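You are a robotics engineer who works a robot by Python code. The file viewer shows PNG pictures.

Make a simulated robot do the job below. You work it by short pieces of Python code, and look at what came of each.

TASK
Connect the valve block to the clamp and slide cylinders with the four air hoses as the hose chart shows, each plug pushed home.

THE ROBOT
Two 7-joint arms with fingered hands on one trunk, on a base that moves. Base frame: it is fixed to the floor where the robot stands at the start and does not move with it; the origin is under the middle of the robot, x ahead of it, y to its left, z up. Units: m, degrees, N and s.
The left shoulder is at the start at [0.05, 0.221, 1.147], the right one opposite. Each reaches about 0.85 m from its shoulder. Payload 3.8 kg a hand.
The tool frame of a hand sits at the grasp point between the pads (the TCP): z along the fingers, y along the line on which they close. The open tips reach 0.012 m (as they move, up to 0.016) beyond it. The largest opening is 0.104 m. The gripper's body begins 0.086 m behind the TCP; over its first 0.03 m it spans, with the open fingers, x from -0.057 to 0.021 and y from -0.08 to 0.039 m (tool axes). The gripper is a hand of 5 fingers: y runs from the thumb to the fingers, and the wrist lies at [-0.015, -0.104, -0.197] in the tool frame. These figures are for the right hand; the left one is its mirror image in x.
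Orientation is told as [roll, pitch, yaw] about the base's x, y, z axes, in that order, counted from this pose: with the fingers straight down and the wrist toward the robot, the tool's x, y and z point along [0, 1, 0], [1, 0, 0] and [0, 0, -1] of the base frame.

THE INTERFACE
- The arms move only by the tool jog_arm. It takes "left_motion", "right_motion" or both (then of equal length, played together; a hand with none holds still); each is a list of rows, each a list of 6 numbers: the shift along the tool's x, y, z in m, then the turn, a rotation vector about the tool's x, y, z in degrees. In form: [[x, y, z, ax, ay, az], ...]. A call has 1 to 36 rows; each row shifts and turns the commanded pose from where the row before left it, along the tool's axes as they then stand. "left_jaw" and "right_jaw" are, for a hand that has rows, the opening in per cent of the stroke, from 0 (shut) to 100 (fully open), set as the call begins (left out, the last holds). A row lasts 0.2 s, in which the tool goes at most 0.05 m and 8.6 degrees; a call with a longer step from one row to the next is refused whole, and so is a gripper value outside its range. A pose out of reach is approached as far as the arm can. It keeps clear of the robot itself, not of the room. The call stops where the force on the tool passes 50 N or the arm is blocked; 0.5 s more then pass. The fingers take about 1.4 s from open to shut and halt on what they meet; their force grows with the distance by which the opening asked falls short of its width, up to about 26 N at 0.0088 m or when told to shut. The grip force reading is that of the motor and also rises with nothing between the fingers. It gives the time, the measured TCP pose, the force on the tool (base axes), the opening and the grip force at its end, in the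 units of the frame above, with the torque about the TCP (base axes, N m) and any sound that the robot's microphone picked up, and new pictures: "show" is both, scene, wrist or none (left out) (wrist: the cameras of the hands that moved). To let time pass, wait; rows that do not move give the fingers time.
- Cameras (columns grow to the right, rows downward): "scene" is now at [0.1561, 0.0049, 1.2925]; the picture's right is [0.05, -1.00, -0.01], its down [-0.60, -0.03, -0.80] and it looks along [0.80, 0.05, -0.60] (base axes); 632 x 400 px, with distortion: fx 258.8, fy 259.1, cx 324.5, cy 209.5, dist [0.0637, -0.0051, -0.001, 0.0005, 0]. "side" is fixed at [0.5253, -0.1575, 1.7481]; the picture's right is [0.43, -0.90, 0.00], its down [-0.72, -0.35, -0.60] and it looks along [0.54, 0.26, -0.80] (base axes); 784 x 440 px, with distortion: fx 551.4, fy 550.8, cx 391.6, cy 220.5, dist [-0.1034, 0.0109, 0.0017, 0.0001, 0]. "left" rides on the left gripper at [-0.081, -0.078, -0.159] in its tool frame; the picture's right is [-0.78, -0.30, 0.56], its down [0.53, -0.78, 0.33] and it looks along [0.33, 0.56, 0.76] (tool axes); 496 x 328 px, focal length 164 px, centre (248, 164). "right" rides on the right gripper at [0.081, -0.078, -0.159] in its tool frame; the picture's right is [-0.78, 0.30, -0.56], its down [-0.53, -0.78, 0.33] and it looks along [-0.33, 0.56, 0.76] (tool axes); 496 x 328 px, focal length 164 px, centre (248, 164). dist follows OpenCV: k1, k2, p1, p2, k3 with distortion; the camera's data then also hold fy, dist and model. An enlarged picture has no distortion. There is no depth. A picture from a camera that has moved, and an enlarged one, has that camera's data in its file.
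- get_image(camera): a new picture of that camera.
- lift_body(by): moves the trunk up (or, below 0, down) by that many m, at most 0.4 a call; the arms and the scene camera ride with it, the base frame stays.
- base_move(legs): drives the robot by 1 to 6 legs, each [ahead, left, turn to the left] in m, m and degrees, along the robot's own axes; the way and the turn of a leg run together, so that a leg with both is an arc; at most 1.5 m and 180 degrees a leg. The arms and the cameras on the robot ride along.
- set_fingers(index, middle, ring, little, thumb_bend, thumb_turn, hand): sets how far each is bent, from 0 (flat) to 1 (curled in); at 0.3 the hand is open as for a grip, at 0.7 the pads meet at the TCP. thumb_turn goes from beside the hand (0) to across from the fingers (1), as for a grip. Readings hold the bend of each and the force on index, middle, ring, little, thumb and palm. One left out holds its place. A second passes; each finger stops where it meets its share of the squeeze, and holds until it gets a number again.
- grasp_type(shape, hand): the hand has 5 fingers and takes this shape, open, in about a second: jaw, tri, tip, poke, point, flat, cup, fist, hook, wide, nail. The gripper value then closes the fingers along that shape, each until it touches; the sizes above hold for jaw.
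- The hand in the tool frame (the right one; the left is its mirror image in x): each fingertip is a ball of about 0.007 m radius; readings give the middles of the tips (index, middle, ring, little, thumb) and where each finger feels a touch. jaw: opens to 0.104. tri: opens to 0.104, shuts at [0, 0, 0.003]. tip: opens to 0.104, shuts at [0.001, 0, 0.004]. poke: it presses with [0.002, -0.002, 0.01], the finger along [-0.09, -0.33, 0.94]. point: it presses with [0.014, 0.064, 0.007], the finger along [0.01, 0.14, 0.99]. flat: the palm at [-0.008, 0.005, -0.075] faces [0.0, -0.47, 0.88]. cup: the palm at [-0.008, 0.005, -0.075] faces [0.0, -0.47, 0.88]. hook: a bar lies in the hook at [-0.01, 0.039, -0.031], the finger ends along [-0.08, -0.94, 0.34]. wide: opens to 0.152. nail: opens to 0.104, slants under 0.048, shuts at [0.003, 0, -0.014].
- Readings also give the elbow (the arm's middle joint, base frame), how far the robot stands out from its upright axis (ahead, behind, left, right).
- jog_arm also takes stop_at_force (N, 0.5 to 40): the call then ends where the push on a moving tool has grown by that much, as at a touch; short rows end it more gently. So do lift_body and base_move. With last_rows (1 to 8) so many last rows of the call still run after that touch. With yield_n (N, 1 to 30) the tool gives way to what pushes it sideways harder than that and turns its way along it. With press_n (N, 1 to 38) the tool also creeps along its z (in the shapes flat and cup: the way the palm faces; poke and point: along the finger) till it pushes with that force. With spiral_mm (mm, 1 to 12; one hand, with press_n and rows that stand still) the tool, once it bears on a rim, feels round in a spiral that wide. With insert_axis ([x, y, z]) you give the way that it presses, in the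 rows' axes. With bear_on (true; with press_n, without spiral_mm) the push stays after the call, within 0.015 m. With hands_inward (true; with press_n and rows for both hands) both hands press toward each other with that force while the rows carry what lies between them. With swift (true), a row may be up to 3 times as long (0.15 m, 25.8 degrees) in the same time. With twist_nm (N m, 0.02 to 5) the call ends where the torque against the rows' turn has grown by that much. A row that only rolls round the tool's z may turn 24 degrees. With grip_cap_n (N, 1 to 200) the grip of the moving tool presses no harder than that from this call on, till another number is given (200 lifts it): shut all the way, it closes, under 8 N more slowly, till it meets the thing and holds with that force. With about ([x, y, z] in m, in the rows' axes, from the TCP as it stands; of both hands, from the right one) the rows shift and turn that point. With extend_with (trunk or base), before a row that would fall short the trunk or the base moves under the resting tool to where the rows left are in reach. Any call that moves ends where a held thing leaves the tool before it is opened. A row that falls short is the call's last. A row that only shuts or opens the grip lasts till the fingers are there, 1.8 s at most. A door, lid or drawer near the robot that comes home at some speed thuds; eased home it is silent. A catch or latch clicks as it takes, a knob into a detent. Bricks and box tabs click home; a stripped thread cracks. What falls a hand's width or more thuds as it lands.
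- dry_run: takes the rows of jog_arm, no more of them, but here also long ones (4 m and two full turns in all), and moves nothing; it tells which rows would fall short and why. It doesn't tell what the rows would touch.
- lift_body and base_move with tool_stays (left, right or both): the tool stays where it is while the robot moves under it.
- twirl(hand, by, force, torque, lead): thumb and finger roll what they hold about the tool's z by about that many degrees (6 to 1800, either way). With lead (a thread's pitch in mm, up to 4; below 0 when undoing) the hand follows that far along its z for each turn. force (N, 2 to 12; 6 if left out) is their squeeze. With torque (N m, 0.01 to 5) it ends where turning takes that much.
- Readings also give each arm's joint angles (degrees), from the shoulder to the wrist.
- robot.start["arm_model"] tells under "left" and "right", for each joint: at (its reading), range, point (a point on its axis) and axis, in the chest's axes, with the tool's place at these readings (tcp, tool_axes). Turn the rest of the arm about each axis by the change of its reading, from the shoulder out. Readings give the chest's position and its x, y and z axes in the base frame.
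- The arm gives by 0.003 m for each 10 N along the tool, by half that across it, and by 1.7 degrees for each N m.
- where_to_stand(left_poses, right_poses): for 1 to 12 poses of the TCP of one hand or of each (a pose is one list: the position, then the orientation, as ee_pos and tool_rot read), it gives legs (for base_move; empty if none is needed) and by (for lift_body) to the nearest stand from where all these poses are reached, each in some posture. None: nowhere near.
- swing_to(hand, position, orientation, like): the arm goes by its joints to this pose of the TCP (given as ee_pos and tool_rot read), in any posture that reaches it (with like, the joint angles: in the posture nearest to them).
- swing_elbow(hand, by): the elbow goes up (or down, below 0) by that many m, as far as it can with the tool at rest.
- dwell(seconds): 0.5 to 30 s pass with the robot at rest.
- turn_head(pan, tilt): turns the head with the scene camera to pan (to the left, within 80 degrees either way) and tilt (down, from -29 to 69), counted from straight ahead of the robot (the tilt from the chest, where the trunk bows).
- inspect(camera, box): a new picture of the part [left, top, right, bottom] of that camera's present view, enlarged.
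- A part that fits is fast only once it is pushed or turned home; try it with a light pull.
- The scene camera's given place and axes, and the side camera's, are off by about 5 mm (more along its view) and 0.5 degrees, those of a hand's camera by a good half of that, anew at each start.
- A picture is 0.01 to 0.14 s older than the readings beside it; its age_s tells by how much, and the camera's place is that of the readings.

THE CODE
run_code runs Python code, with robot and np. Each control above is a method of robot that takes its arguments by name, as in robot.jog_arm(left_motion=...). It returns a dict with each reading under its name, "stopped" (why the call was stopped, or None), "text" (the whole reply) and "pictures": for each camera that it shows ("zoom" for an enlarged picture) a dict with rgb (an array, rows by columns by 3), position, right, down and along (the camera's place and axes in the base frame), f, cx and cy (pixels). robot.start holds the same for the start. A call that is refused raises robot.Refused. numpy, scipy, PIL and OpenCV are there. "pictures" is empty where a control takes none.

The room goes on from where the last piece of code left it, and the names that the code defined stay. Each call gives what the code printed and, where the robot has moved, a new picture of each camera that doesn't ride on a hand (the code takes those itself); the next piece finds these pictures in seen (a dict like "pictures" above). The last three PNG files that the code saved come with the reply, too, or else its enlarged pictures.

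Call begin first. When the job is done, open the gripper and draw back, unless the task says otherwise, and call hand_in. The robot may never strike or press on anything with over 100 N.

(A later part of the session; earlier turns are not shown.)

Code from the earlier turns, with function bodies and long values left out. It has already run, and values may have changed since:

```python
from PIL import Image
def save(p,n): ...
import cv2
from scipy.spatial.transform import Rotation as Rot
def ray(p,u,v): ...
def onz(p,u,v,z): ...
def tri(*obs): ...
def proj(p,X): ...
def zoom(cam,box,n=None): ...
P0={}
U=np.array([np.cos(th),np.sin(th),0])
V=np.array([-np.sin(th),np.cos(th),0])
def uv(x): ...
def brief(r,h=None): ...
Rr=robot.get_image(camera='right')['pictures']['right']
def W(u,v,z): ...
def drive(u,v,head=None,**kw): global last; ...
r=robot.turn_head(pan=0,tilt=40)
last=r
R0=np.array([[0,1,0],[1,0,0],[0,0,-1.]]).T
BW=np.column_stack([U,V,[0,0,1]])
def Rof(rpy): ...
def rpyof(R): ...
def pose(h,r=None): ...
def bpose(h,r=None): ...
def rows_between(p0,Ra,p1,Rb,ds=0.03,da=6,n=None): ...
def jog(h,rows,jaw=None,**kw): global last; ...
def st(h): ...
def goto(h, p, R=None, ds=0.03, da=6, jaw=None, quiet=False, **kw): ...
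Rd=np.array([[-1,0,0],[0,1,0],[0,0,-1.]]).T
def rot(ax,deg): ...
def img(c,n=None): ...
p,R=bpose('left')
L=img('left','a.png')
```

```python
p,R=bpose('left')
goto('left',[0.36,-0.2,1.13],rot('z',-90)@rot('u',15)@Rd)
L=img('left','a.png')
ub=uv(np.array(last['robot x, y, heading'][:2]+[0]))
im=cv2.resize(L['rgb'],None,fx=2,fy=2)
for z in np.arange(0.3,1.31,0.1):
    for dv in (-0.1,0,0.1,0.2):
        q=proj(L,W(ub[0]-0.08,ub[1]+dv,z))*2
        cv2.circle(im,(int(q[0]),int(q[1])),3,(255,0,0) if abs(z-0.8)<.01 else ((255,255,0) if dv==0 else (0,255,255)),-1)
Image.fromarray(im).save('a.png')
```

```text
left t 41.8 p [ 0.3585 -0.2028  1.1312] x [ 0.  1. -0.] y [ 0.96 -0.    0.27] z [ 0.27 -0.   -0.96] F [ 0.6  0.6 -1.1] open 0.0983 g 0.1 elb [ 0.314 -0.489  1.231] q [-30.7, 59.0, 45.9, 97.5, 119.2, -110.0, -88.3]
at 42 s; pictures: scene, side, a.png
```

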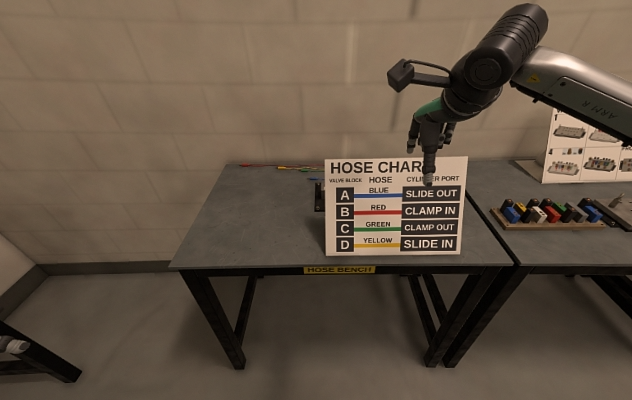

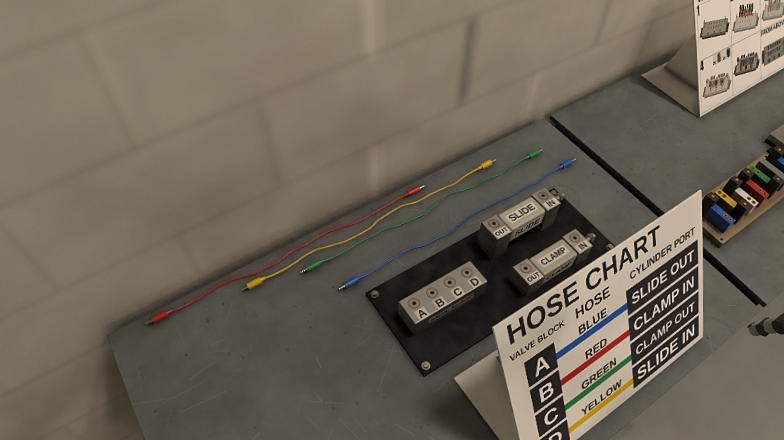

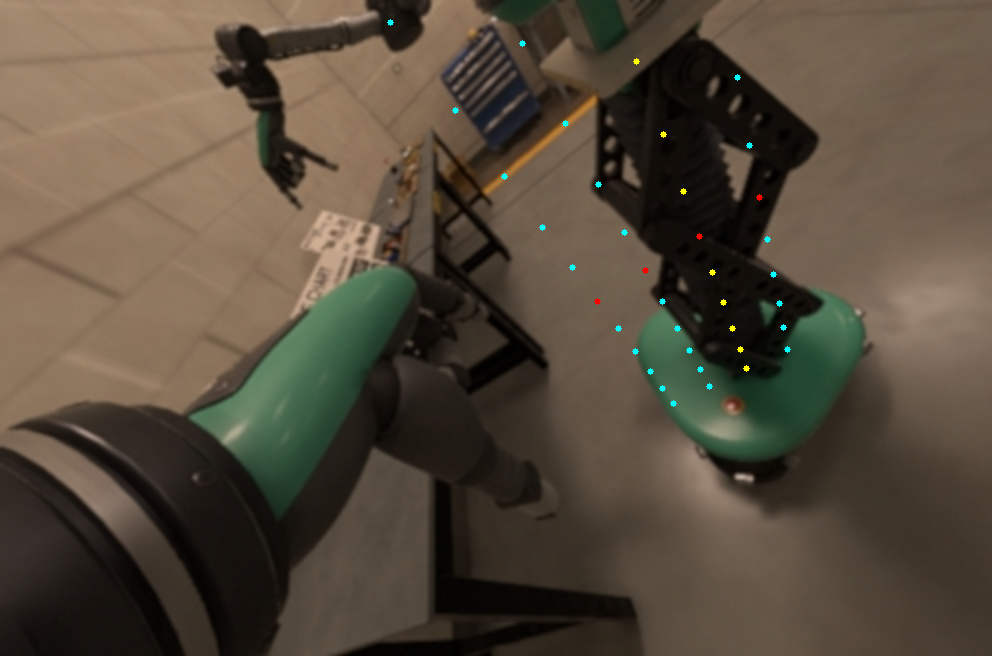

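```python
def prof(n):
    L=img('left')
    ub=uv(np.array(last['robot x, y, heading'][:2]+[0]))
    im=cv2.resize(L['rgb'],None,fx=2,fy=2)
    for z in np.arange(0.3,1.31,0.1):
        for dv in (-0.1,0,0.1,0.2):
            q=proj(L,W(ub[0]-0.08,ub[1]+dv,z))*2
            cv2.circle(im,(int(q[0]),int(q[1])),3,(255,0,0) if abs(z-0.8)<.01 else ((255,255,0) if dv==0 else (0,255,255)),-1)
    Image.fromarray(im).save(n)
    return L
goto('right',[1.0,-0.05,1.32])
goto('left',[0.36,-0.25,1.13],rot('z',-90)@rot('u',25)@Rd)
prof('a.png')
last=robot.lift_body(by=-0.1);brief(last,'left');prof('b.png')
last=robot.lift_body(by=-0.1);brief(last,'left');prof('c.png')
last=robot.lift_body(by=0.2)
```

```text
right t 45.6 p [ 0.9995 -0.0484  1.3203] x [-1.    0.01  0.  ] y [0.01 1.   0.  ] z [ 0.  0. -1.] F [ 0.9 -0.  -0.5] open 0.0977 g 0.0 elb [ 1.271 -0.29   1.358] q [84.9, 63.0, -52.6, 126.9, -105.3, 99.3, -123.5]
left t 46.5 p [ 0.3611 -0.2515  1.1296] x [-0.    1.    0.01] y [ 0.91 -0.    0.41] z [ 0.41  0.01 -0.91] F [-0.8  0.5  0.4] open 0.0983 g 0.1 elb [ 0.326 -0.53   1.227] q [-42.2, 53.4, 54.2, 98.1, 127.4, -112.5, -92.9]
time 48.7; stopped None; robot x, y, heading [0.4473, -0.8006, 58.5]; chest position [0.4378, -0.8163, 1.2539]; chest axes [[0.5216, 0.8519, -0.0466], [-0.8529, 0.5221, 0.0], [0.0243, 0.0398, 0.9989]]; trunk travel left (down, up) [-0.324, 0.132]; stands out [0.471, 0.392, 0.665, 0.544]; 
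left {'ee_pos': [0.1772, -0.4005, 1.0303], 'tool_rot': [0.3, -24.5, -31.5], 'ft_force': [0.1, 0.3, 0.3], 'moment': [0.01, 0.02, 0.0], 'opening': 0.0983, 'grasp_force': 0.0, 'shape': 'nail', 'bend': [0.31, 0.93, 0.95, 0.96, 0.3, 0.97], 'finger forces': [0.1, 0.0, 0.0, 0.1, 0.0, 0.0], 'fingertips': [[0.0001, 0.058, 0.0024], [0.0089, -0.003, -0.0467], [0.025, -0.0072, -0.0552], [0.0364, -0.0076, -0.0616], [-0.0001, -0.06, 0.0028]], 'joint angles': [-38.3, 50.7, 55.9, 99.6, 126.2, -115.4, -91.0], 'elbow': [0.0154, -0.6223, 1.1147]}
time 50.9; stopped None; robot x, y, heading [0.4473, -0.8006, 58.5]; chest position [0.452, -0.7923, 1.1521]; chest axes [[0.517, 0.8444, -0.1405], [-0.8529, 0.5221, 0.0], [0.0734, 0.1199, 0.9901]]; trunk travel left (down, up) [-0.224, 0.232]; stands out [0.47, 0.392, 0.666, 0.547]; 
left {'ee_pos': [0.1782, -0.4002, 0.9299], 'tool_rot': [0.6, -24.6, -31.5], 'ft_force': [-0.1, -0.6, -0.8], 'moment': [0.03, 0.02, -0.02], 'opening': 0.0983, 'grasp_force': 0.0, 'shape': 'nail', 'bend': [0.31, 0.93, 0.95, 0.96, 0.3, 0.97], 'finger forces': [0.0, 0.1, 0.1, 0.0, 0.0, 0.1], 'fingertips': [[0.0001, 0.058, 0.0024], [0.0089, -0.003, -0.0467], [0.025, -0.0072, -0.0552], [0.0364, -0.0076, -0.0616], [-0.0001, -0.06, 0.0028]], 'joint angles': [-41.1, 48.5, 62.0, 102.8, 128.8, -115.3, -93.0], 'elbow': [0.0194, -0.6202, 1.0226]}
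at 54 s; pictures: scene, side, a.png, b.png, c.png
```

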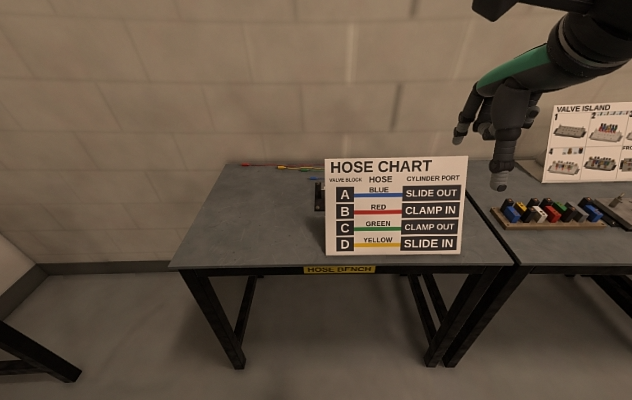

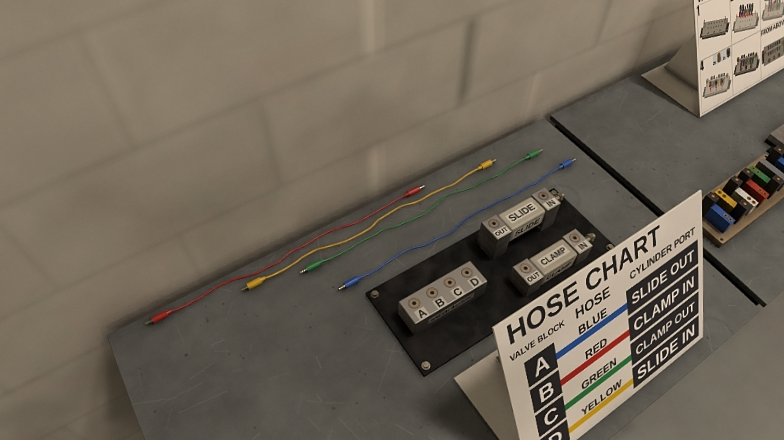

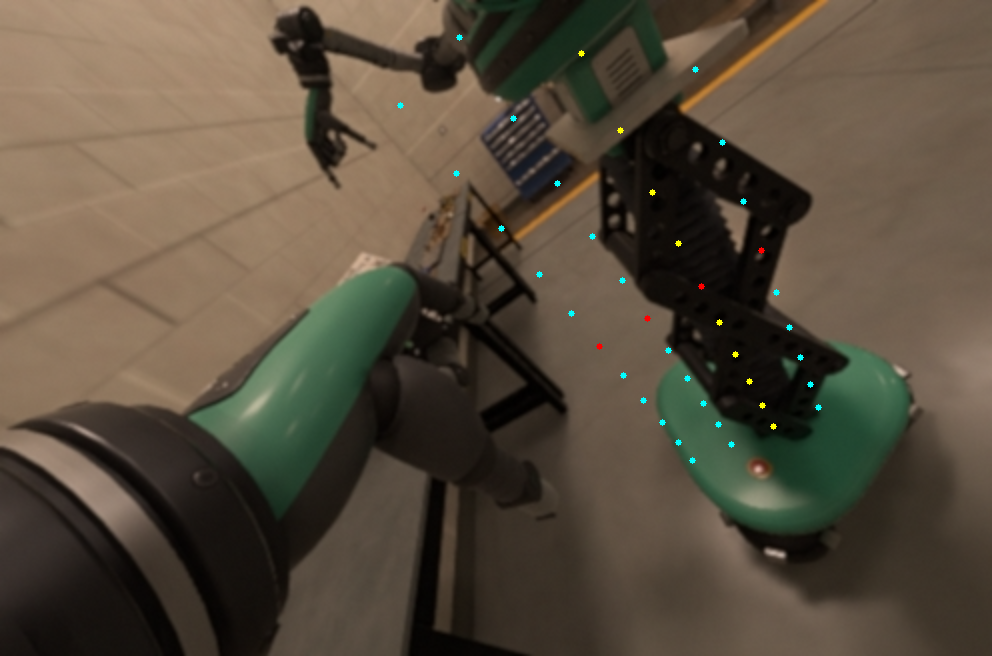

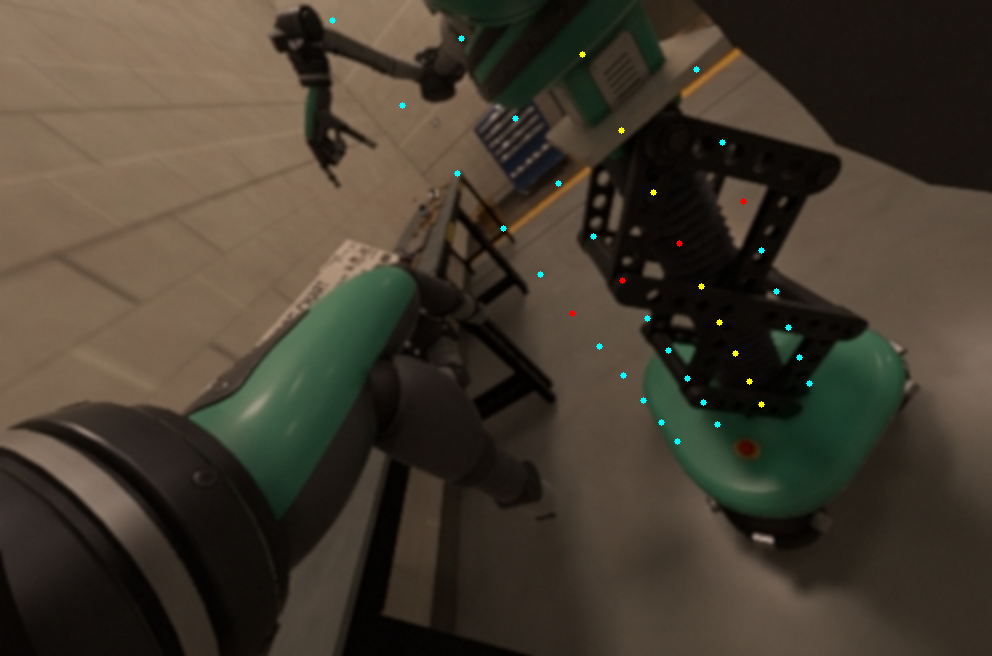

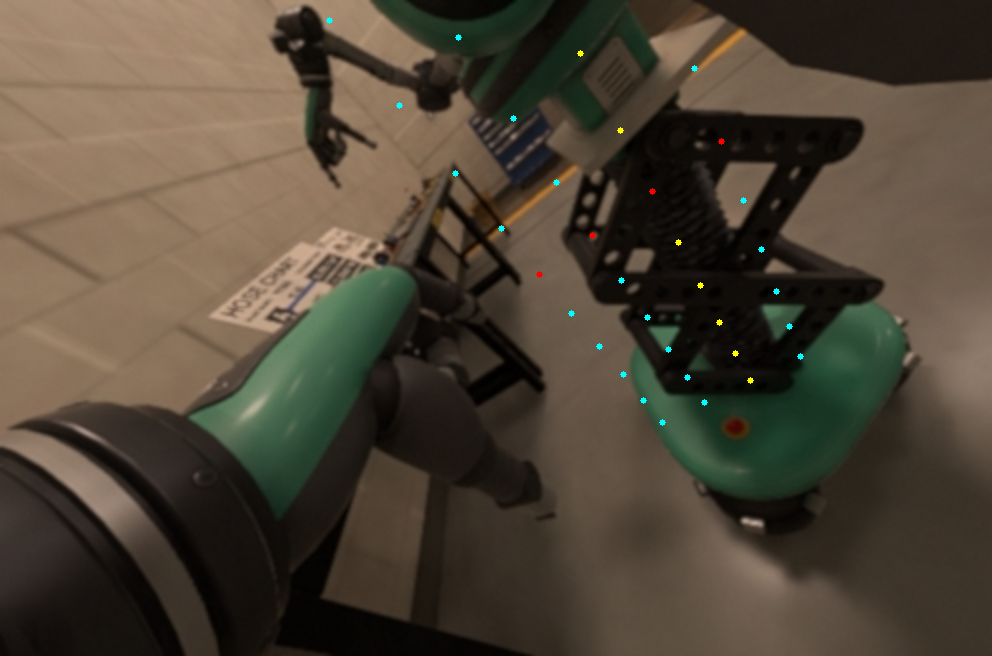

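```python
Sc2=img('scene')
for u_,v_ in [(100,273),(150,272),(330,272)]: print('wall floor',uv(onz(Sc2,u_,v_,0)))
for u_,v_ in [(237,368),(243,368),(428,366),(440,366),(455,366)]: print('leg',uv(onz(Sc2,u_,v_,0)))
for u_,v_ in [(168,268),(513,264),(227,161),(326,256),(461,254)]: print('top',uv(onz(Sc2,u_,v_,0.832)))
AM=robot.start['arm_model']
def skew(a): return np.array([[0,-a[2],a[1]],[a[2],0,-a[0]],[-a[1],a[0],0]])
MOD={}
for h in AM:
    m=AM[h];ax=np.array(m['axis']);ax/=np.linalg.norm(ax,axis=1)[:,None]
    u_,_,vt=np.linalg.svd(np.array(m['tool_axes']).T)
    MOD[h]=dict(at=np.radians(m['at']),pt=np.array(m['point']),ax=ax,K=[skew(a) for a in ax],K2=[skew(a)@skew(a) for a in ax],tcp=np.array(m['tcp']),R=u_@vt,rng=np.radians(m['range']))
def fk(h,q,cp,cR):
    m=MOD[h];R=cR.copy();t=cp.copy();P=[];A=[]
    for i in range(7):
        P.append(R@m['pt'][i]+t);A.append(R@m['ax'][i])
        d=q[i]-m['at'][i];Ri=np.eye(3)+np.sin(d)*m['K'][i]+(1-np.cos(d))*m['K2'][i]
        t=t+R@(m['pt'][i]-Ri@m['pt'][i]);R=R@Ri
    return R@m['tcp']+t,R@m['R'],np.array(P),np.array(A)
def chest_now():
    return BW.T@np.array(last['chest position']),BW.T@np.array(last['chest axes']).T
def chest_at(u,v,head,zc):
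    x=np.interp(zc,[1.152,1.254,1.354,1.385],[0.0115,-0.018,-0.028,-0.028]);pit=np.interp(zc,[1.152,1.254,1.354],[8.1,2.7,0.2])
    Rz=rot('z',90+head)
    return np.array([u,v,zc])+Rz@[x,0,0],Rz@rot('v',pit)
for h in('left','right'):
    p,R,P,A=fk(h,np.radians(last[h+'_joint angles']),*chest_now());print(p,bpose(h)[0],P[3],uv(np.array(last[h+'_elbow'])),np.degrees(Rot.from_matrix(R.T@bpose(h)[1]).magnitude()))
zoom('scene',[190,130,480,280],'a.png')
zoom('scene',[380,40,520,190],'b.png');
```

```text
wall floor [-0.6992  0.7483  0.    ]
wall floor [-0.3818  0.7477  0.    ]
wall floor [0.8423 0.7285 0.    ]
leg [0.3538 0.1503 0.    ]
leg [0.3842 0.1496 0.    ]
leg [1.3308 0.1556 0.    ]
leg [1.3916 0.1567 0.    ]
leg [1.4672 0.1582 0.    ]
top [0.3205 0.1426 0.832 ]
top [1.3826 0.1534 0.832 ]
top [0.3164 0.7945 0.832 ]
top [0.8058 0.183  0.832 ]
top [1.2431 0.1917 0.832 ]
[ 0.3602 -0.2494  1.1273] [ 0.36   -0.25    1.1283] [ 0.3327 -0.5243  1.2112] [ 0.3372 -0.5238  1.2127] 0.14794559877548832
[ 0.999  -0.0497  1.3174] [ 0.9983 -0.0495  1.3191] [ 1.263  -0.2806  1.3412] [ 1.264  -0.2814  1.3435] 0.1822885067748254
at 57 s; pictures: a.png, b.png
```

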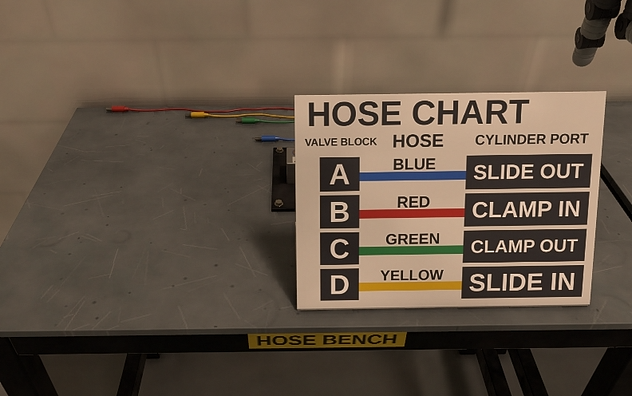

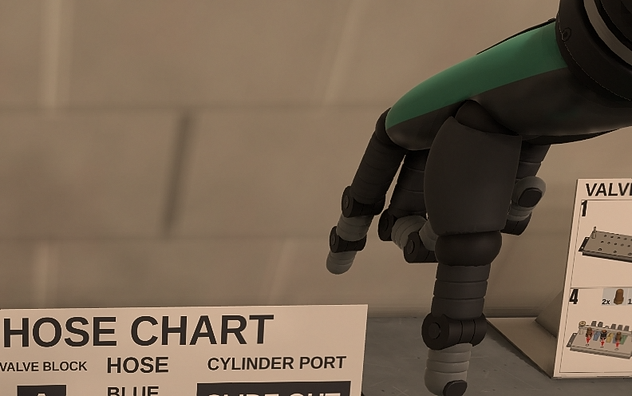

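```python
import time, os
print(os.cpu_count())
WALL=0.795;ZT=0.831
def seg2(P,a,b):
    ab=b-a;t=np.clip(((P-a)@ab)/(ab@ab),0,1);return np.linalg.norm(P-a-t[:,None]*ab,axis=1)
def d_chart(X):
    a,b,c=np.array([0.183,0.831]),np.array([0.332,1.112]),np.array([0.375,0.831]);P=X[:,1:]
    d=np.minimum(seg2(P,a,b),seg2(P,b,c))
    ins=(P[:,1]<1.112)&(P[:,0]>0.183+(P[:,1]-0.831)*0.53)&(P[:,0]<0.375-(P[:,1]-0.831)*0.153)
    d=np.where(ins,0,d);du=np.maximum(0,np.maximum(0.806-X[:,0],X[:,0]-1.245))
    return np.hypot(d,du)
BOX=[((0.80,0.468,0.83),(0.955,0.522,0.892)),((1.015,0.52,0.83),(1.20,0.575,0.914)),((1.015,0.418,0.83),(1.20,0.473,0.89)),((0.77,0.40,0.83),(1.22,0.597,0.845)),((0.32,0.143,0.7),(2.5,0.79,0.831)),((1.44,0.2,0.83),(2.0,0.45,0.92)),((1.66,0.45,0.83),(2.2,0.75,1.15))]
def d_env(X):
    ds=[d_chart(X),WALL-X[:,1]]
    for lo,hi in BOX: ds.append(np.linalg.norm(np.maximum(0,np.maximum(np.array(lo)-X,X-np.array(hi))),axis=1))
    return np.array(ds)
ENV=['chart','wall','valve','slide','clamp','plate','table','stuff','chart2']
# right hand spheres (x,y,z,r) in the tool frame
HS=np.array([[0.088,-0.090,-0.175,0.036],[0.0,0.028,-0.075,0.015],[-0.04,0.02,-0.08,0.018],[-0.02,-0.02,-0.12,0.035],[0,-0.045,-0.08,0.022],[-0.015,-0.06,-0.14,0.042],[-0.012,0.03,-0.04,0.01],[-0.045,0.025,-0.05,0.01],[-0.01,0.01,-0.035,0.009],[-0.04,0.005,-0.045,0.009],[0.003,0.032,-0.035,0.01],[0,-0.035,-0.04,0.012]])
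def spheres(h,p,R,P):
    H=HS[:,:3]*([-1,1,1] if h=='left' else 1)
    X=[p+H@R.T];r=[HS[:,3]]
    t=np.linspace(0,1,6)[:,None];X.append(P[1]+(P[3]-P[1])*t);r.append(np.r_[[0.07],[0.06]*4,0.07])
    t=np.linspace(0,1,8)[1:,None];X.append(P[3]+(P[5]-P[3])*t);r.append(np.r_[0.055,0.05,[0.045]*5])
    ha=R@[0,0.6015,0.7986];X.append(np.array([P[5]-ha*0.05,P[5]+ha*0.05]));r.append([0.045,0.048])
    return np.vstack(X),np.concatenate(r)
def clear(h,q,cp,cR,full=False):
    p,R,P,A=fk(h,q,cp,cR);X,r=spheres(h,p,R,P);D=d_env(X)-r
    n=len(HS)
    if full:
        o=[]
        for Dd,off in((D[:,:n],0),(D[:,n:],n)):
            i,j=np.unravel_index(Dd.argmin(),Dd.shape);o.append((round(float(Dd[i,j]),3),ENV[i],int(j+off)))
        return o
    return D[:,n:].min()
def ik(h,q,cp,cR,pt,Rt,it=40):
    m=MOD[h];q=q.copy()
    for k in range(it):
        p,R,P,A=fk(h,q,cp,cR)
        E=Rt@R.T;w=0.5*np.array([E[2,1]-E[1,2],E[0,2]-E[2,0],E[1,0]-E[0,1]]);s=np.linalg.norm(w);an=np.arctan2(s,(np.trace(E)-1)/2)
        w=w*(an/s) if s>1e-9 else w
        e=np.r_[pt-p,0.25*w]
        if np.linalg.norm(e)<3e-4: return q,True
        J=np.vstack([np.cross(A,p-P).T,0.25*A.T])
        for _ in range(2):
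            dq=J.T@np.linalg.solve(J@J.T+4e-4*np.eye(6),e)
            bad=((q<=m['rng'][:,0]+0.021)&(dq<0))|((q>=m['rng'][:,1]-0.021)&(dq>0))
            if not bad.any():break
            J[:,bad]=0
        dq*=min(1,0.5/(np.abs(dq).max()+1e-9))
        q=np.clip(q+dq,m['rng'][:,0]+0.02,m['rng'][:,1]-0.02)
    return q,False
rng=np.random.default_rng(0)
def margin(h,q):
    m=MOD[h];return np.degrees(np.minimum(q-m['rng'][:,0],m['rng'][:,1]-q))
def sols(h,cp,cR,pt,Rt,n=14):
    m=MOD[h];out=[]
    wr=pt+Rt@[0.015 if h=='left' else -0.015,-0.104,-0.197];sh=cp+cR@m['pt'][1]
    if np.linalg.norm(wr-sh)>0.63:return out
    for i in range(n):
        q0=np.radians([rng.uniform(10,110),rng.uniform(10,90),rng.uniform(-90,50),rng.uniform(30,110),rng.uniform(-150,150),rng.uniform(-90,90),rng.uniform(-150,150)])
        q,ok=ik(h,q0,cp,cR,pt,Rt)
        if ok: out.append((min(clear(h,q,cp,cR),0.08,margin(h,q).min()/300),q))
    out.sort(key=lambda a:-a[0]);return out
def Rgrip(h,a,y,phi):
    # plug axis a (toward the pin), closing line y, pin toward the little finger, lean phi
    a=np.array(a,float);y=np.array(y,float);s=1 if h=='left' else -1
    f=np.radians(phi);n=np.cross(s*a,y)
    z=np.sin(f)*a+np.cos(f)*n
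    return np.column_stack([np.cross(y,z),y,z])
def ydir(d): return np.array([-np.sin(np.radians(d)),np.cos(np.radians(d)),0])
PORT={k:uv(P0[k]) for k in ['A','B','C','D','SO','SI','CO','CI']}
print(Rgrip('left',[-1,0,0],[0,1,0],45),Rgrip('left',[0,0,-1],[0,1,0],45))
t0=time.time()
for b in [(0.75,-0.02,0,1.25),(0.75,-0.04,-45,1.3),(0.75,-0.04,-70,1.3)]:
    cp,cR=chest_at(*b);print('base',b)
    for k in ['A','D','SO','CO','SI','CI']:
        for yd in (-30,-60,-90):
            s=sols('left',cp,cR,PORT[k]+[0,0,0.015],Rgrip('left',[0,0,-1],ydir(yd),45),8)
            if s:print(k,yd,round(s[0][0],3),np.degrees(s[0][1]).round(),clear('left',s[0][1],cp,cR,1))
print(time.time()-t0)
```

```text
2
[[-0.7071  0.     -0.7071]
 [ 0.      1.      0.    ]
 [ 0.7071  0.     -0.7071]] [[-0.7071  0.      0.7071]
 [ 0.      1.      0.    ]
 [-0.7071  0.     -0.7071]]
base (0.75, -0.02, 0, 1.25)
A -30 0.08 [ 67.  25. -85.  69. 116. -32.   1.] [(0.024, 'valve', 8), (0.12, 'valve', 26)]
D -30 0.067 [ 53.   1. -58.  55.  79. -43.  10.] [(0.017, 'valve', 9), (0.067, 'valve', 26)]
CO -30 0.015 [  73.   -7. -102.   52.  -70.   18. -157.] [(0.012, 'slide', 6), (0.015, 'chart', 22)]
base (0.75, -0.04, -45, 1.3)
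A -30 0.08 [ 10.  82. -49.  98.   2.   9. 125.] [(0.024, 'valve', 8), (0.12, 'valve', 26)]
A -60 0.08 [  8.  31.  16.  75.  82. -82. -25.] [(0.027, 'valve', 8), (0.117, 'valve', 26)]
A -90 0.065 [ 44.  47. -46.  41. 119. -89. -53.] [(0.027, 'valve', 8), (0.065, 'wall', 25)]
D -30 0.067 [ 48.  68. -81.  92.  71.  -4.  59.] [(0.017, 'valve', 9), (0.067, 'valve', 26)]
D -60 0.078 [  70.   56. -105.   66.  -11.   38.  134.] [(0.027, 'valve', 8), (0.078, 'valve', 26)]
SO -30 0.08 [ 35.  41. -39.  72.  73. -30.  31.] [(0.024, 'slide', 8), (0.093, 'valve', 26)]
SO -60 0.07 [ 66.  29. -81.  24. -33.  56. 144.] [(0.026, 'slide', 8), (0.07, 'chart', 17)]
CO -30 0.042 [ 35.  50. -60.  91.  38. -20.  80.] [(0.012, 'slide', 6), (0.042, 'chart', 23)]
CO -60 0.065 [  75.   44. -113.   67.   -5.   28.  136.] [(-0.01, 'slide', 7), (0.065, 'valve', 26)]
SI -30 0.023 [ 62.  20. -71.  35. 102. -21.  18.] [(0.015, 'slide', 9), (0.023, 'chart', 18)]
CI -30 0.025 [ 60.  30. -85.  65.  38. -16.  95.] [(-0.001, 'slide', 7), (0.025, 'chart', 19)]
CI -60 0.001 [  70.    9. -117.   17.    3.   43.  142.] [(-0.01, 'slide', 7), (0.001, 'chart', 18)]
base (0.75, -0.04, -70, 1.3)
A -30 0.069 [  64.  113. -126.  107.   67.   28.   66.] [(0.024, 'valve', 8), (0.12, 'valve', 26)]
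A -60 0.08 [-24.  24.  54.  87.  90. -83. -27.] [(0.027, 'valve', 8), (0.117, 'valve', 26)]
A -90 0.065 [-37.  70.  12.  66. -36.  76. 120.] [(0.027, 'valve', 8), (0.065, 'wall', 25)]
D -30 0.067 [ 16.  99. -74. 107. 103.  26.  44.] [(0.017, 'valve', 9), (0.067, 'valve', 26)]
D -60 0.078 [ 38.  92. -88.  86.  18.  35. 108.] [(0.027, 'valve', 8), (0.078, 'valve', 26)]
D -90 0.065 [  3.  47.  14.  60. -79.  89. 139.] [(0.027, 'valve', 8), (0.065, 'wall', 25)]
SO -30 0.08 [ 50.  88. -89.  94. 112.   7.  34.] [(0.024, 'slide', 8), (0.093, 'valve', 26)]
SO -60 0.08 [  8.  69. -23.  67. 139. -43. -27.] [(0.026, 'slide', 8), (0.107, 'wall', 25)]
CO -30 0.043 [-31.  75.  -6. 109. -13. -17. 144.] [(0.012, 'slide', 6), (0.043, 'chart', 25)]
CO -60 0.065 [-15.  68.  -9.  90. 129. -27. -18.] [(-0.01, 'slide', 7), (0.065, 'valve', 26)]
CO -90 0.059 [ 17.  55. -19.  63. 118. -70. -36.] [(-0.01, 'slide', 7), (0.059, 'slide', 26)]
SI -30 0.066 [ 45.  67. -69.  75.  55.  -9.  84.] [(0.015, 'slide', 9), (0.066, 'slide', 26)]
SI -60 0.033 [ 44.  47. -37.  38. 118. -51. -23.] [(0.026, 'slide', 8), (0.033, 'chart', 17)]
CI -30 0.043 [ 14.  57. -35.  92.  20. -24. 103.] [(-0.001, 'slide', 7), (0.043, 'chart', 25)]
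CI -60 0.042 [ 37.  60. -58.  70. 131. -26. -13.] [(-0.01, 'slide', 7), (0.042, 'slide', 26)]
1.6299917697906494
at 57 s; pictures: none, as the robot has not moved
```

```python
PL={'r1':(0.422,0.764),'y1':(0.603,0.733),'g1':(0.713,0.706),'b1':(0.76,0.632),'r2':(0.992,0.757),'y2':(1.175,0.734),'g2':(1.289,0.70),'b2':(1.335,0.638)}
def base_ok(u,v,hd):
    Rz=rot('z',90+hd)[:2,:2]
    foot=np.array([[0.24,0],[0.24,0.2],[0.19,0.31],[0.08,0.31],[-0.1,0.24],[-0.3,0.12],[-0.39,0.05]]);foot=np.vstack([foot,(foot*[1,-1])[::-1]])
    F=(foot@Rz.T+[u,v]).astype(np.float32)
    d=min(-cv2.pointPolygonTest(F,(float(a),float(b)),True) for a in(0.33,0.39,1.33,1.39,1.43,1.49) for b in np.arange(0.145,0.6,0.05))
    T=np.array([[0.11,0.13],[0.11,-0.13],[-0.2,0.13],[-0.2,-0.13]])@Rz.T+[u,v]
    return round(d,3),round(0.143-T[:,1].max(),3)
t0=time.time()
for b in [(0.70,-0.02,0,1.25),(0.70,-0.05,-30,1.25),(0.7,-0.05,-50,1.25),(0.7,-0.05,-70,1.25),(0.8,-0.05,-70,1.25),(0.8,-0.05,-70,1.33)]:
    cp,cR=chest_at(*b);print('base',b,base_ok(*b[:3]))
    for k in ['r1','y1','g1','b1']:
        s=sols('left',cp,cR,np.r_[PL[k],0.84],Rgrip('left',[-1,0,0],[0,1,0],45),10)
        if s:print(k,round(s[0][0],3),np.degrees(s[0][1]).round(),clear('left',s[0][1],cp,cR,1))
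for b in [(0.95,-0.05,45,1.3),(0.95,-0.05,70,1.3),(0.95,-0.02,90,1.3),(1.0,-0.05,70,1.3),(1.0,-0.02,0,1.3),(1.0,-0.05,30,1.3)]:
    cp,cR=chest_at(*b);print('base',b,base_ok(*b[:3]))
    for k in ['r2','y2','g2','b2']:
        s=sols('right',cp,cR,np.r_[PL[k],0.84],Rgrip('right',[1,0,0],[0,1,0],45),10)
        if s:print(k,round(s[0][0],3),np.degrees(s[0][1]).round(),clear('right',s[0][1],cp,cR,1))
    for k in ['SO','CO','SI','CI']:
        for yd in (30,50):
            s=sols('right',cp,cR,PORT[k]+[0,0,0.015],Rgrip('right',[0,0,-1],ydir(yd),45),8)
            if s:print(k,yd,round(s[0][0],3),np.degrees(s[0][1]).round(),clear('right',s[0][1],cp,cR,1))
print(time.time()-t0)
```

```text
)
r1 0.058 [ 40.  21.  68.  51. -65. -40. -10.] [(-0.012, 'wall', 1), (0.058, 'wall', 26)]
y1 0.08 [ 57.  57. -81.  54.  28. -74.  54.] [(0.019, 'wall', 1), (0.083, 'table', 26)]
g1 0.074 [ 54.  40. -62.  44.  12. -83.  49.] [(0.022, 'table', 10), (0.074, 'plate', 26)]
b1 0.03 [ 34.  22. -16.  61. -28. -94.  36.] [(-0.014, 'valve', 0), (0.03, 'valve', 26)]
base (0.7, -0.05, -70, 1.25) (0.106, np.float64(0.033))
r1 0.058 [  31.   94. -100.   61. -130.   39. -105.] [(-0.012, 'wall', 1), (0.058, 'wall', 26)]
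y1 0.08 [ 50.  87. -95.  72.  43. -67.  71.] [(0.019, 'wall', 1), (0.083, 'table', 26)]
g1 0.074 [  67.   76. -105.   70. -135.   78. -108.] [(0.022, 'table', 10), (0.074, 'plate', 26)]
b1 0.03 [ 18.  68. -40.  82.  24. -98.  68.] [(-0.014, 'valve', 0), (0.03, 'valve', 26)]
base (0.8, -0.05, -70, 1.25) (0.184, np.float64(0.033))
r1 0.058 [-44.  52.  46.  48.  13. -42.  26.] [(-0.012, 'wall', 1), (0.058, 'wall', 26)]
y1 0.08 [  49.   96. -104.   74. -138.   55. -104.] [(0.019, 'wall', 1), (0.083, 'table', 26)]
g1 0.074 [   4.   89.  -48.   79. -140.   72. -106.] [(0.022, 'table', 10), (0.074, 'plate', 26)]
b1 0.03 [  1.  88. -42.  94.  38. -85.  82.] [(-0.014, 'valve', 0), (0.03, 'valve', 26)]
base (0.8, -0.05, -70, 1.33) (0.184, np.float64(0.033))
y1 0.08 [-20.  71. -22.  55.  26. -56.  67.] [(0.019, 'wall', 1), (0.083, 'table', 26)]
g1 0.074 [ -6.  63. -20.  61.  16. -73.  62.] [(0.022, 'table', 10), (0.074, 'plate', 26)]
b1 0.03 [ 24.  75. -71.  78.  34. -80.  84.] [(-0.014, 'valve', 0), (0.03, 'valve', 26)]
base (0.95, -0.05, 45, 1.3) (0.166, np.float64(0.023))
y2 0.042 [  67.   54. -120.   43. -134.   53. -117.] [(0.018, 'wall', 1), (0.042, 'chart', 17)]
g2 0.022 [ 43.  73. -87.  57.  28. -51.  63.] [(-0.001, 'slide', 0), (0.022, 'slide', 26)]
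b2 0.011 [-12.  81. -34.  75.  18. -54.  69.] [(-0.036, 'slide', 0), (0.011, 'slide', 26)]
SO 30 0.068 [-17.  99. -38.  84.  34.  38. 103.] [(0.015, 'slide', 9), (0.068, 'slide', 26)]
SO 50 0.071 [ 36.  85. -76.  65.  -5.  58. 121.] [(0.026, 'slide', 8), (0.071, 'slide', 26)]
CO 30 0.033 [  3. 102. -68. 103.  55.  35.  76.] [(-0.001, 'slide', 7), (0.033, 'chart', 22)]
CO 50 0.045 [ -38.  104.  -28.   90. -146.  -49.  -91.] [(-0.01, 'slide', 7), (0.045, 'slide', 26)]
SI 30 0.055 [-48.  60.  34.  67. 142. -60. -41.] [(0.018, 'slide', 9), (0.055, 'chart', 19)]
SI 50 0.065 [ 22.  83. -71.  44.   3.  78. 111.] [(0.025, 'slide', 8), (0.065, 'chart', 17)]
CI 30 0.052 [-50.  35.  47.  88. 118. -63. -34.] [(0.001, 'slide', 7), (0.053, 'chart', 21)]
CI 50 0.08 [-38. 102. -43.  75.  38.  69.  83.] [(-0.01, 'slide', 7), (0.085, 'slide', 26)]
base (0.95, -0.05, 70, 1.3) (0.161, np.float64(0.033))
r2 0.059 [  47.   67.  -91.   44. -135.   63. -116.] [(-0.005, 'wall', 1), (0.059, 'chart', 16)]
y2 0.049 [  7.  87. -72.  63.  43. -48.  80.] [(0.018, 'wall', 1), (0.049, 'slide', 24)]
g2 0.022 [  40.   91. -126.   66.   36.  -35.  101.] [(-0.001, 'slide', 0), (0.022, 'slide', 26)]
b2 0.011 [  27.   95. -123.   78. -159.   37.  -58.] [(-0.036, 'slide', 0), (0.011, 'slide', 26)]
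SO 30 0.068 [-24. 106. -83.  86.  84.  75.  78.] [(0.015, 'slide', 9), (0.068, 'slide', 26)]
SO 50 0.071 [  17.  101. -108.   71.   52.   74.   86.] [(0.026, 'slide', 8), (0.071, 'slide', 26)]
CO 30 0.043 [ -42.  105.  -72.  102.  -88.  -81. -120.] [(-0.001, 'slide', 7), (0.043, 'chart', 25)]
CO 50 0.029 [  90.  136. -138.   92.  -10.   51.  109.] [(-0.01, 'slide', 7), (0.039, 'chart', 20)]
SI 30 0.028 [  98.  139. -136.   62.   -8.   65.  118.] [(0.018, 'slide', 9), (0.053, 'chart', 19)]
SI 50 0.004 [   7.   79. -146.   40.   91.  106.   86.] [(0.025, 'slide', 8), (0.075, 'chart', 16)]
CI 30 0.064 [-36.  91. -92.  81.  88.  95.  66.] [(0.001, 'slide', 7), (0.064, 'chart', 21)]
CI 50 0.065 [ 116.   90.  120.   70. -108.  -95. -115.] [(-0.01, 'slide', 7), (0.085, 'slide', 26)]
base (0.95, -0.02, 90, 1.3) (0.085, np.float64(0.033))
r2 0.064 [  30.   90. -106.   66. -119.   51.  -92.] [(-0.005, 'wall', 1), (0.064, 'wall', 26)]
y2 0.007 [  36.   90. -145.   71.   46.  -28.  122.] [(0.018, 'wall', 1), (0.049, 'slide', 24)]
g2 0.007 [  -5.   80. -127.   67.   15.  -23.  170.] [(-0.001, 'slide', 0), (0.022, 'slide', 26)]
b2 -0.05 [-44.  -1.  85.  75.  -4. -37.   8.] [(-0.036, 'slide', 0), (-0.05, 'chart', 19)]
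SO 30 0.041 [ 130.   93.   92.   83.  -75. -103. -104.] [(0.015, 'slide', 9), (0.068, 'slide', 26)]
SO 50 0.018 [  -7.   82. -138.   69.   99.  110.   73.] [(0.026, 'slide', 8), (0.071, 'slide', 26)]
CO 30 0.004 [   5.   79. -146.   97.  -71. -111. -120.] [(-0.001, 'slide', 7), (0.043, 'chart', 25)]
CO 50 0.04 [ 152.   95.   72.   88.  -92. -103. -126.] [(-0.01, 'slide', 7), (0.045, 'slide', 26)]
SI 30 0.01 [ 128.  118.   79.   50.  -64. -112.  -92.] [(0.018, 'slide', 9), (0.069, 'chart', 16)]
SI 50 0.016 [ -57.   33.   96.   15.  100. -109.  -73.] [(0.025, 'slide', 8), (0.016, 'chart', 17)]
CI 30 0.007 [ 126.  117.   88.   69.  -77. -113. -112.] [(0.001, 'slide', 7), (0.062, 'chart', 22)]
CI 50 0.005 [-52.  63. -95.  58.  92. 114.  61.] [(-0.01, 'slide', 7), (0.07, 'chart', 16)]
base (1.0, -0.05, 70, 1.3) (0.122, np.float64(0.033))
r2 0.052 [  61.   56. -119.   34.   63.  -60.   64.] [(-0.005, 'wall', 1), (0.052, 'chart', 16)]
y2 0.049 [-29.  75. -11.  63.  28. -61.  66.] [(0.018, 'wall', 1), (0.049, 'slide', 24)]
g2 0.022 [  64.   93. -139.   71.   37.  -43.   93.] [(-0.001, 'slide', 0), (0.022, 'slide', 26)]
b2 0.011 [ -8.  96. -83.  83.  27. -42. 117.] [(-0.036, 'slide', 0), (0.011, 'slide', 26)]
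SO 30 0.068 [-43. 112. -64.  92.  92.  75.  76.] [(0.015, 'slide', 9), (0.068, 'slide', 26)]
SO 50 0.071 [130.  72. 124.  76.  73.  79.  80.] [(0.026, 'slide', 8), (0.071, 'slide', 26)]
CO 30 0.043 [-11. 107. -89. 108.  88.  67.  58.] [(-0.001, 'slide', 7), (0.043, 'chart', 25)]
CO 50 0.045 [  46.  111. -124.   97. -136.  -53. -104.] [(-0.01, 'slide', 7), (0.045, 'slide', 26)]
SI 30 0.055 [  23.  101. -131.   73. -105.  -79.  -97.] [(0.018, 'slide', 9), (0.107, 'slide', 26)]
SI 50 0.08 [  12.   92. -123.   55. -115.  -91.  -96.] [(0.025, 'slide', 8), (0.105, 'slide', 26)]
CI 30 0.07 [   8.   99. -124.   91.   82.   84.   64.] [(0.001, 'slide', 7), (0.07, 'chart', 26)]
CI 50 0.026 [-58.  19.  63.  80. -61.  82. 131.] [(-0.01, 'slide', 7), (0.032, 'chart', 20)]
base (1.0, -0.02, 0, 1.3) (0.02, np.float64(0.053))
b2 -0.05 [ 50.  -5.  15.  23. -74. -40.  20.] [(-0.036, 'slide', 0), (-0.05, 'chart', 19)]
SO 30 -0.016 [ 55.  21. -59.  46. 111. -53. -20.] [(0.015, 'slide', 9), (-0.016, 'chart', 19)]
CO 30 0.002 [  88.   32. -134.   79. -156.  -24.  -66.] [(-0.001, 'slide', 7), (0.002, 'chart', 21)]
CO 50 0.011 [  87.   19. -141.   58. -161.  -50.  -64.] [(-0.01, 'slide', 7), (0.021, 'chart', 20)]
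SI 30 0.041 [ 56.  26. -52.  34. 114. -66. -33.] [(0.018, 'slide', 9), (0.041, 'chart', 19)]
CI 30 0.07 [ 41.  49. -60.  74. 123. -49. -26.] [(0.001, 'slide', 7), (0.07, 'chart', 26)]
CI 50 0.069 [ 53.  37. -66.  51. 125. -72. -43.] [(-0.01, 'slide', 7), (0.069, 'chart', 20)]
base (1.0, -0.05, 30, 1.3) (0.096, np.float64(0.033))
g2 -0.012 [ 58.  44. -90.  38.  24. -54.  50.] [(-0.001, 'slide', 0), (-0.012, 'chart', 17)]
b2 0.006 [ 28.  57. -50.  66.   5. -64.  47.] [(-0.036, 'slide', 0), (0.006, 'chart', 19)]
SO 30 0.038 [ 30.  66. -49.  76. 134. -36. -21.] [(0.015, 'slide', 9), (0.038, 'chart', 20)]
SO 50 0.056 [  73.   57. -108.   53.   -9.   57.  129.] [(0.026, 'slide', 8), (0.056, 'chart', 18)]
CO 30 0.015 [ 45.  80. -84.  98.  -8.  17. 129.] [(-0.001, 'slide', 7), (0.015, 'chart', 22)]
CO 50 0.034 [ 47.  72. -80.  83. 154. -41. -45.] [(-0.01, 'slide', 7), (0.034, 'chart', 20)]
SI 30 0.08 [  4.  62.  -9.  67. 125. -57. -28.] [(0.018, 'slide', 9), (0.082, 'chart', 19)]
SI 50 0.061 [ 60.  62. -92.  39. -16.  74. 124.] [(0.025, 'slide', 8), (0.061, 'chart', 17)]
CI 30 0.07 [  67.   90. -114.   90.    7.   35.  112.] [(0.001, 'slide', 7), (0.07, 'chart', 26)]
CI 50 0.052 [  2.  75. -31.  75. 149. -59. -51.] [(-0.01, 'slide', 7), (0.085, 'slide', 26)]
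5.2697625160217285
at 57 s; pictures: none, as the robot has not moved
```

```python
def qnow(h): return np.radians(last[h+'_joint angles'])
def predict(h,way,q=None,cp=None,cR=None,start=None):
    if cp is None: cp,cR=chest_now()
    if q is None: q=qnow(h)
    p0,Ra=start if start else fk(h,q,cp,cR)[:2]
    wa=(9,);wh=(9,);mm=999;okall=True
    for p1,Rb in way:
        p1=np.array(p1,float);rv=Rot.from_matrix(Ra.T@Rb).as_rotvec()
        n=max(1,int(np.ceil(np.linalg.norm(p1-p0)/0.02)),int(np.ceil(np.degrees(np.linalg.norm(rv))/5)))
        for i in range(1,n+1):
            q,ok=ik(h,q,cp,cR,p0+(p1-p0)*i/n,Ra@Rot.from_rotvec(rv*i/n).as_matrix());okall&=ok
            c=clear(h,q,cp,cR,1);wh=min(wh,c[0]);wa=min(wa,c[1]);mm=min(mm,margin(h,q).min())
        p0,Ra=p1,Rb
    return dict(ok=okall,hand=wh,arm=wa,margin=round(float(mm),1),q=np.degrees(q).round())
def sgo(h,p,R=None,ds=0.03,da=6,chunk=6,amin=0.02,hmin=0.0,jaw=None,quiet=False,**kw):
    p=np.array(p,float)
    if R is None:R=bpose(h)[1]
    pr=predict(h,[(p,R)])
    if pr['arm'][0]<amin or pr['hand'][0]<hmin: raise RuntimeError('clearance %s'%pr)
    p0,Ra=bpose(h);rows=rows_between(p0,Ra,p,R,ds,da)
    for i in range(0,len(rows),chunk):
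        if i:
            pr=predict(h,[(p,R)])
            if pr['arm'][0]<amin or pr['hand'][0]<hmin: st(h);raise RuntimeError('clearance %s'%pr)
        r=jog(h,rows[i:i+chunk],jaw,**kw)
        if r['stopped']: st(h);raise RuntimeError('stopped')
    p1,R1=bpose(h);e=np.linalg.norm(p1-p);ea=np.degrees(Rot.from_matrix(R1.T@R).magnitude())
    if not quiet: st(h);print('   err',round(e,4),round(ea,1),clear(h,qnow(h),*chest_now(),1))
    if e>0.012 or ea>4: print(last['text'][:300]);raise RuntimeError('fell short')
    return last
def swing(h,p,R,q=None):
    global last
    kw={} if q is None else dict(like=[float(x) for x in q])
    last=robot.swing_to(hand=h,position=[float(x) for x in BW@np.array(p)],orientation=[float(x) for x in rpyof(BW@R)],**kw)
    if last['stopped']:print('STOPPED',last['stopped'])
    st(h);print(clear(h,qnow(h),*chest_now(),1))
def swing_check(h,q1):
    cp,cR=chest_now();q0=qnow(h);wa=(9,);wh=(9,)
    for t in np.linspace(0,1,30):
        c=clear(h,q0+(q1-q0)*t,cp,cR,1);wh=min(wh,c[0]);wa=min(wa,c[1])
    return wh,wa
goto('left',[0.36,-0.12,1.18],rot('z',-40)@Rd)
r=drive(0.78,-0.45,-65)
st('left');st('right')
last=robot.turn_head(pan=65,tilt=40)
```

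```text
left t 61.8 p [ 0.3591 -0.1196  1.1812] x [-0.77  0.64 -0.  ] y [0.64 0.77 0.01] z [ 0.01  0.   -1.  ] F [-0.3 -0.4  0. ] open 0.0983 g 0.1 elb [ 0.302 -0.499  1.262] q [-41.0, 63.4, 59.6, 114.1, 99.8, -81.5, -36.1]
base uv [ 0.7769 -0.451 ] -64.7 None
left t 65.4 p [0.8929 0.0887 1.1803] x [ 0.25  0.97 -0.  ] y [ 0.97 -0.25  0.  ] z [ 0. -0. -1.] F [1.  0.4 0.5] open 0.0983 g 0.1 elb [ 0.525 -0.023  1.264] q [-41.0, 63.5, 59.6, 114.1, 99.8, -81.4, -36.1]
right t 65.4 p [ 1.2311 -0.4602  1.3206] x [-0.42  0.91  0.  ] y [0.91 0.42 0.  ] z [ 0.  0. -1.] F [-0.  -0.7 -0.7] open 0.0977 g 0.1 elb [ 1.133 -0.799  1.344] q [79.0, 60.8, -46.0, 127.1, -107.6, 102.5, -124.3]
at 67 s; pictures: scene, side
```

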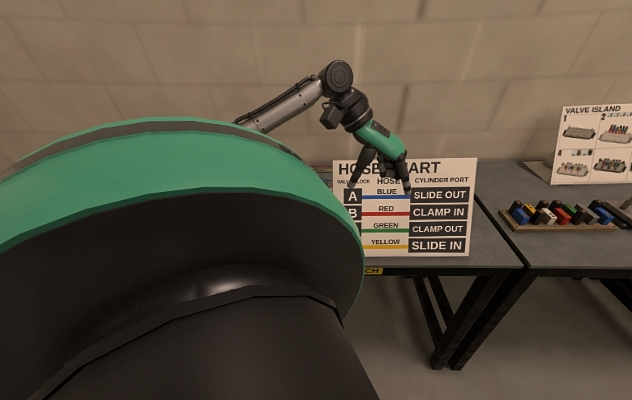

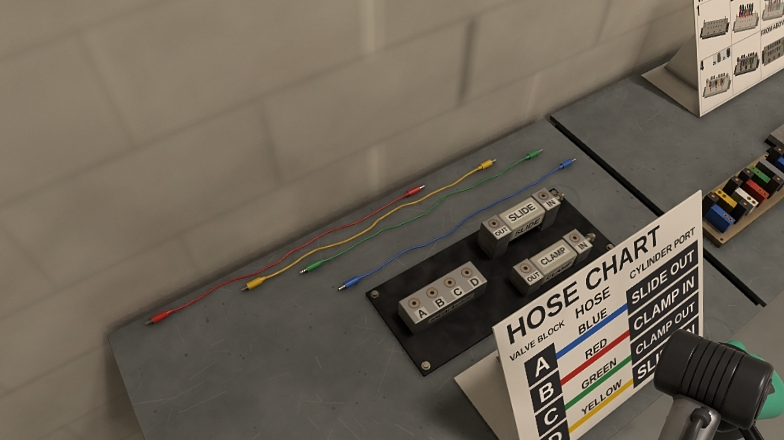

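```python
zb=zoom('side',[325,268,385,302],'a.png');print(zb['f'],zb['rgb'].shape)
last=robot.grasp_type(shape='tip',hand='left')
goto('left',[1.02,-0.15,1.30],rot('z',-65)@Rd)
for j in (30,20,12,0):
    r=jog('left',[[0]*6]*4,j);print(j,r['left_opening'],r['left_fingertips'],r['left_bend'],r['left_grasp_force'])
r=jog('left',[[0]*6]*4,12)
last=robot.turn_head(pan=40,tilt=25)
Rr=img('right','b.png');L=img('left','c.png')
```

```text
7143.6 (443, 784, 3)
left t 73.1 p [ 1.0203 -0.1517  1.2998] x [-0.42  0.91  0.  ] y [0.91 0.42 0.  ] z [-0.  0. -1.] F [-0.2 -0.2 -1.3] open 0.0983 g 0.0 elb [0.666 0.024 1.461] q [-34.4, 113.4, 65.9, 139.2, 89.5, -80.0, 71.0]
30 0.0299 [[0.0001, 0.0217, 0.0042], [0.009, -0.0037, -0.0476], [0.025, -0.0074, -0.0559], [0.0376, -0.0074, -0.0628], [-0.0004, -0.0235, 0.0029]] [0.58, 0.93, 0.95, 0.96, 0.58, 1.0] 0.0
20 0.0196 [[-0.0004, 0.0167, 0.0033], [0.009, -0.0037, -0.0476], [0.0246, -0.007, -0.0548], [0.0361, -0.0082, -0.0619], [0.0005, -0.0182, 0.003]] [0.62, 0.93, 0.95, 0.96, 0.63, 1.0] 0.0
12 0.0126 [[-0.0002, 0.0136, 0.0047], [0.009, -0.0037, -0.0476], [0.0246, -0.007, -0.0548], [0.037, -0.0078, -0.0616], [0.0001, -0.0143, 0.0033]] [0.65, 0.93, 0.95, 0.96, 0.65, 1.0] 0.0
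0 0.0005 [[-0.0023, 0.0009, 0.0025], [0.0083, -0.004, -0.0533], [0.0252, -0.0078, -0.0606], [0.0361, -0.0082, -0.0676], [0.0035, -0.0039, 0.0017]] [0.71, 0.97, 0.99, 1.0, 0.71, 1.0] 26.7
at 84 s; pictures: scene, side, a.png, b.png, c.png
```

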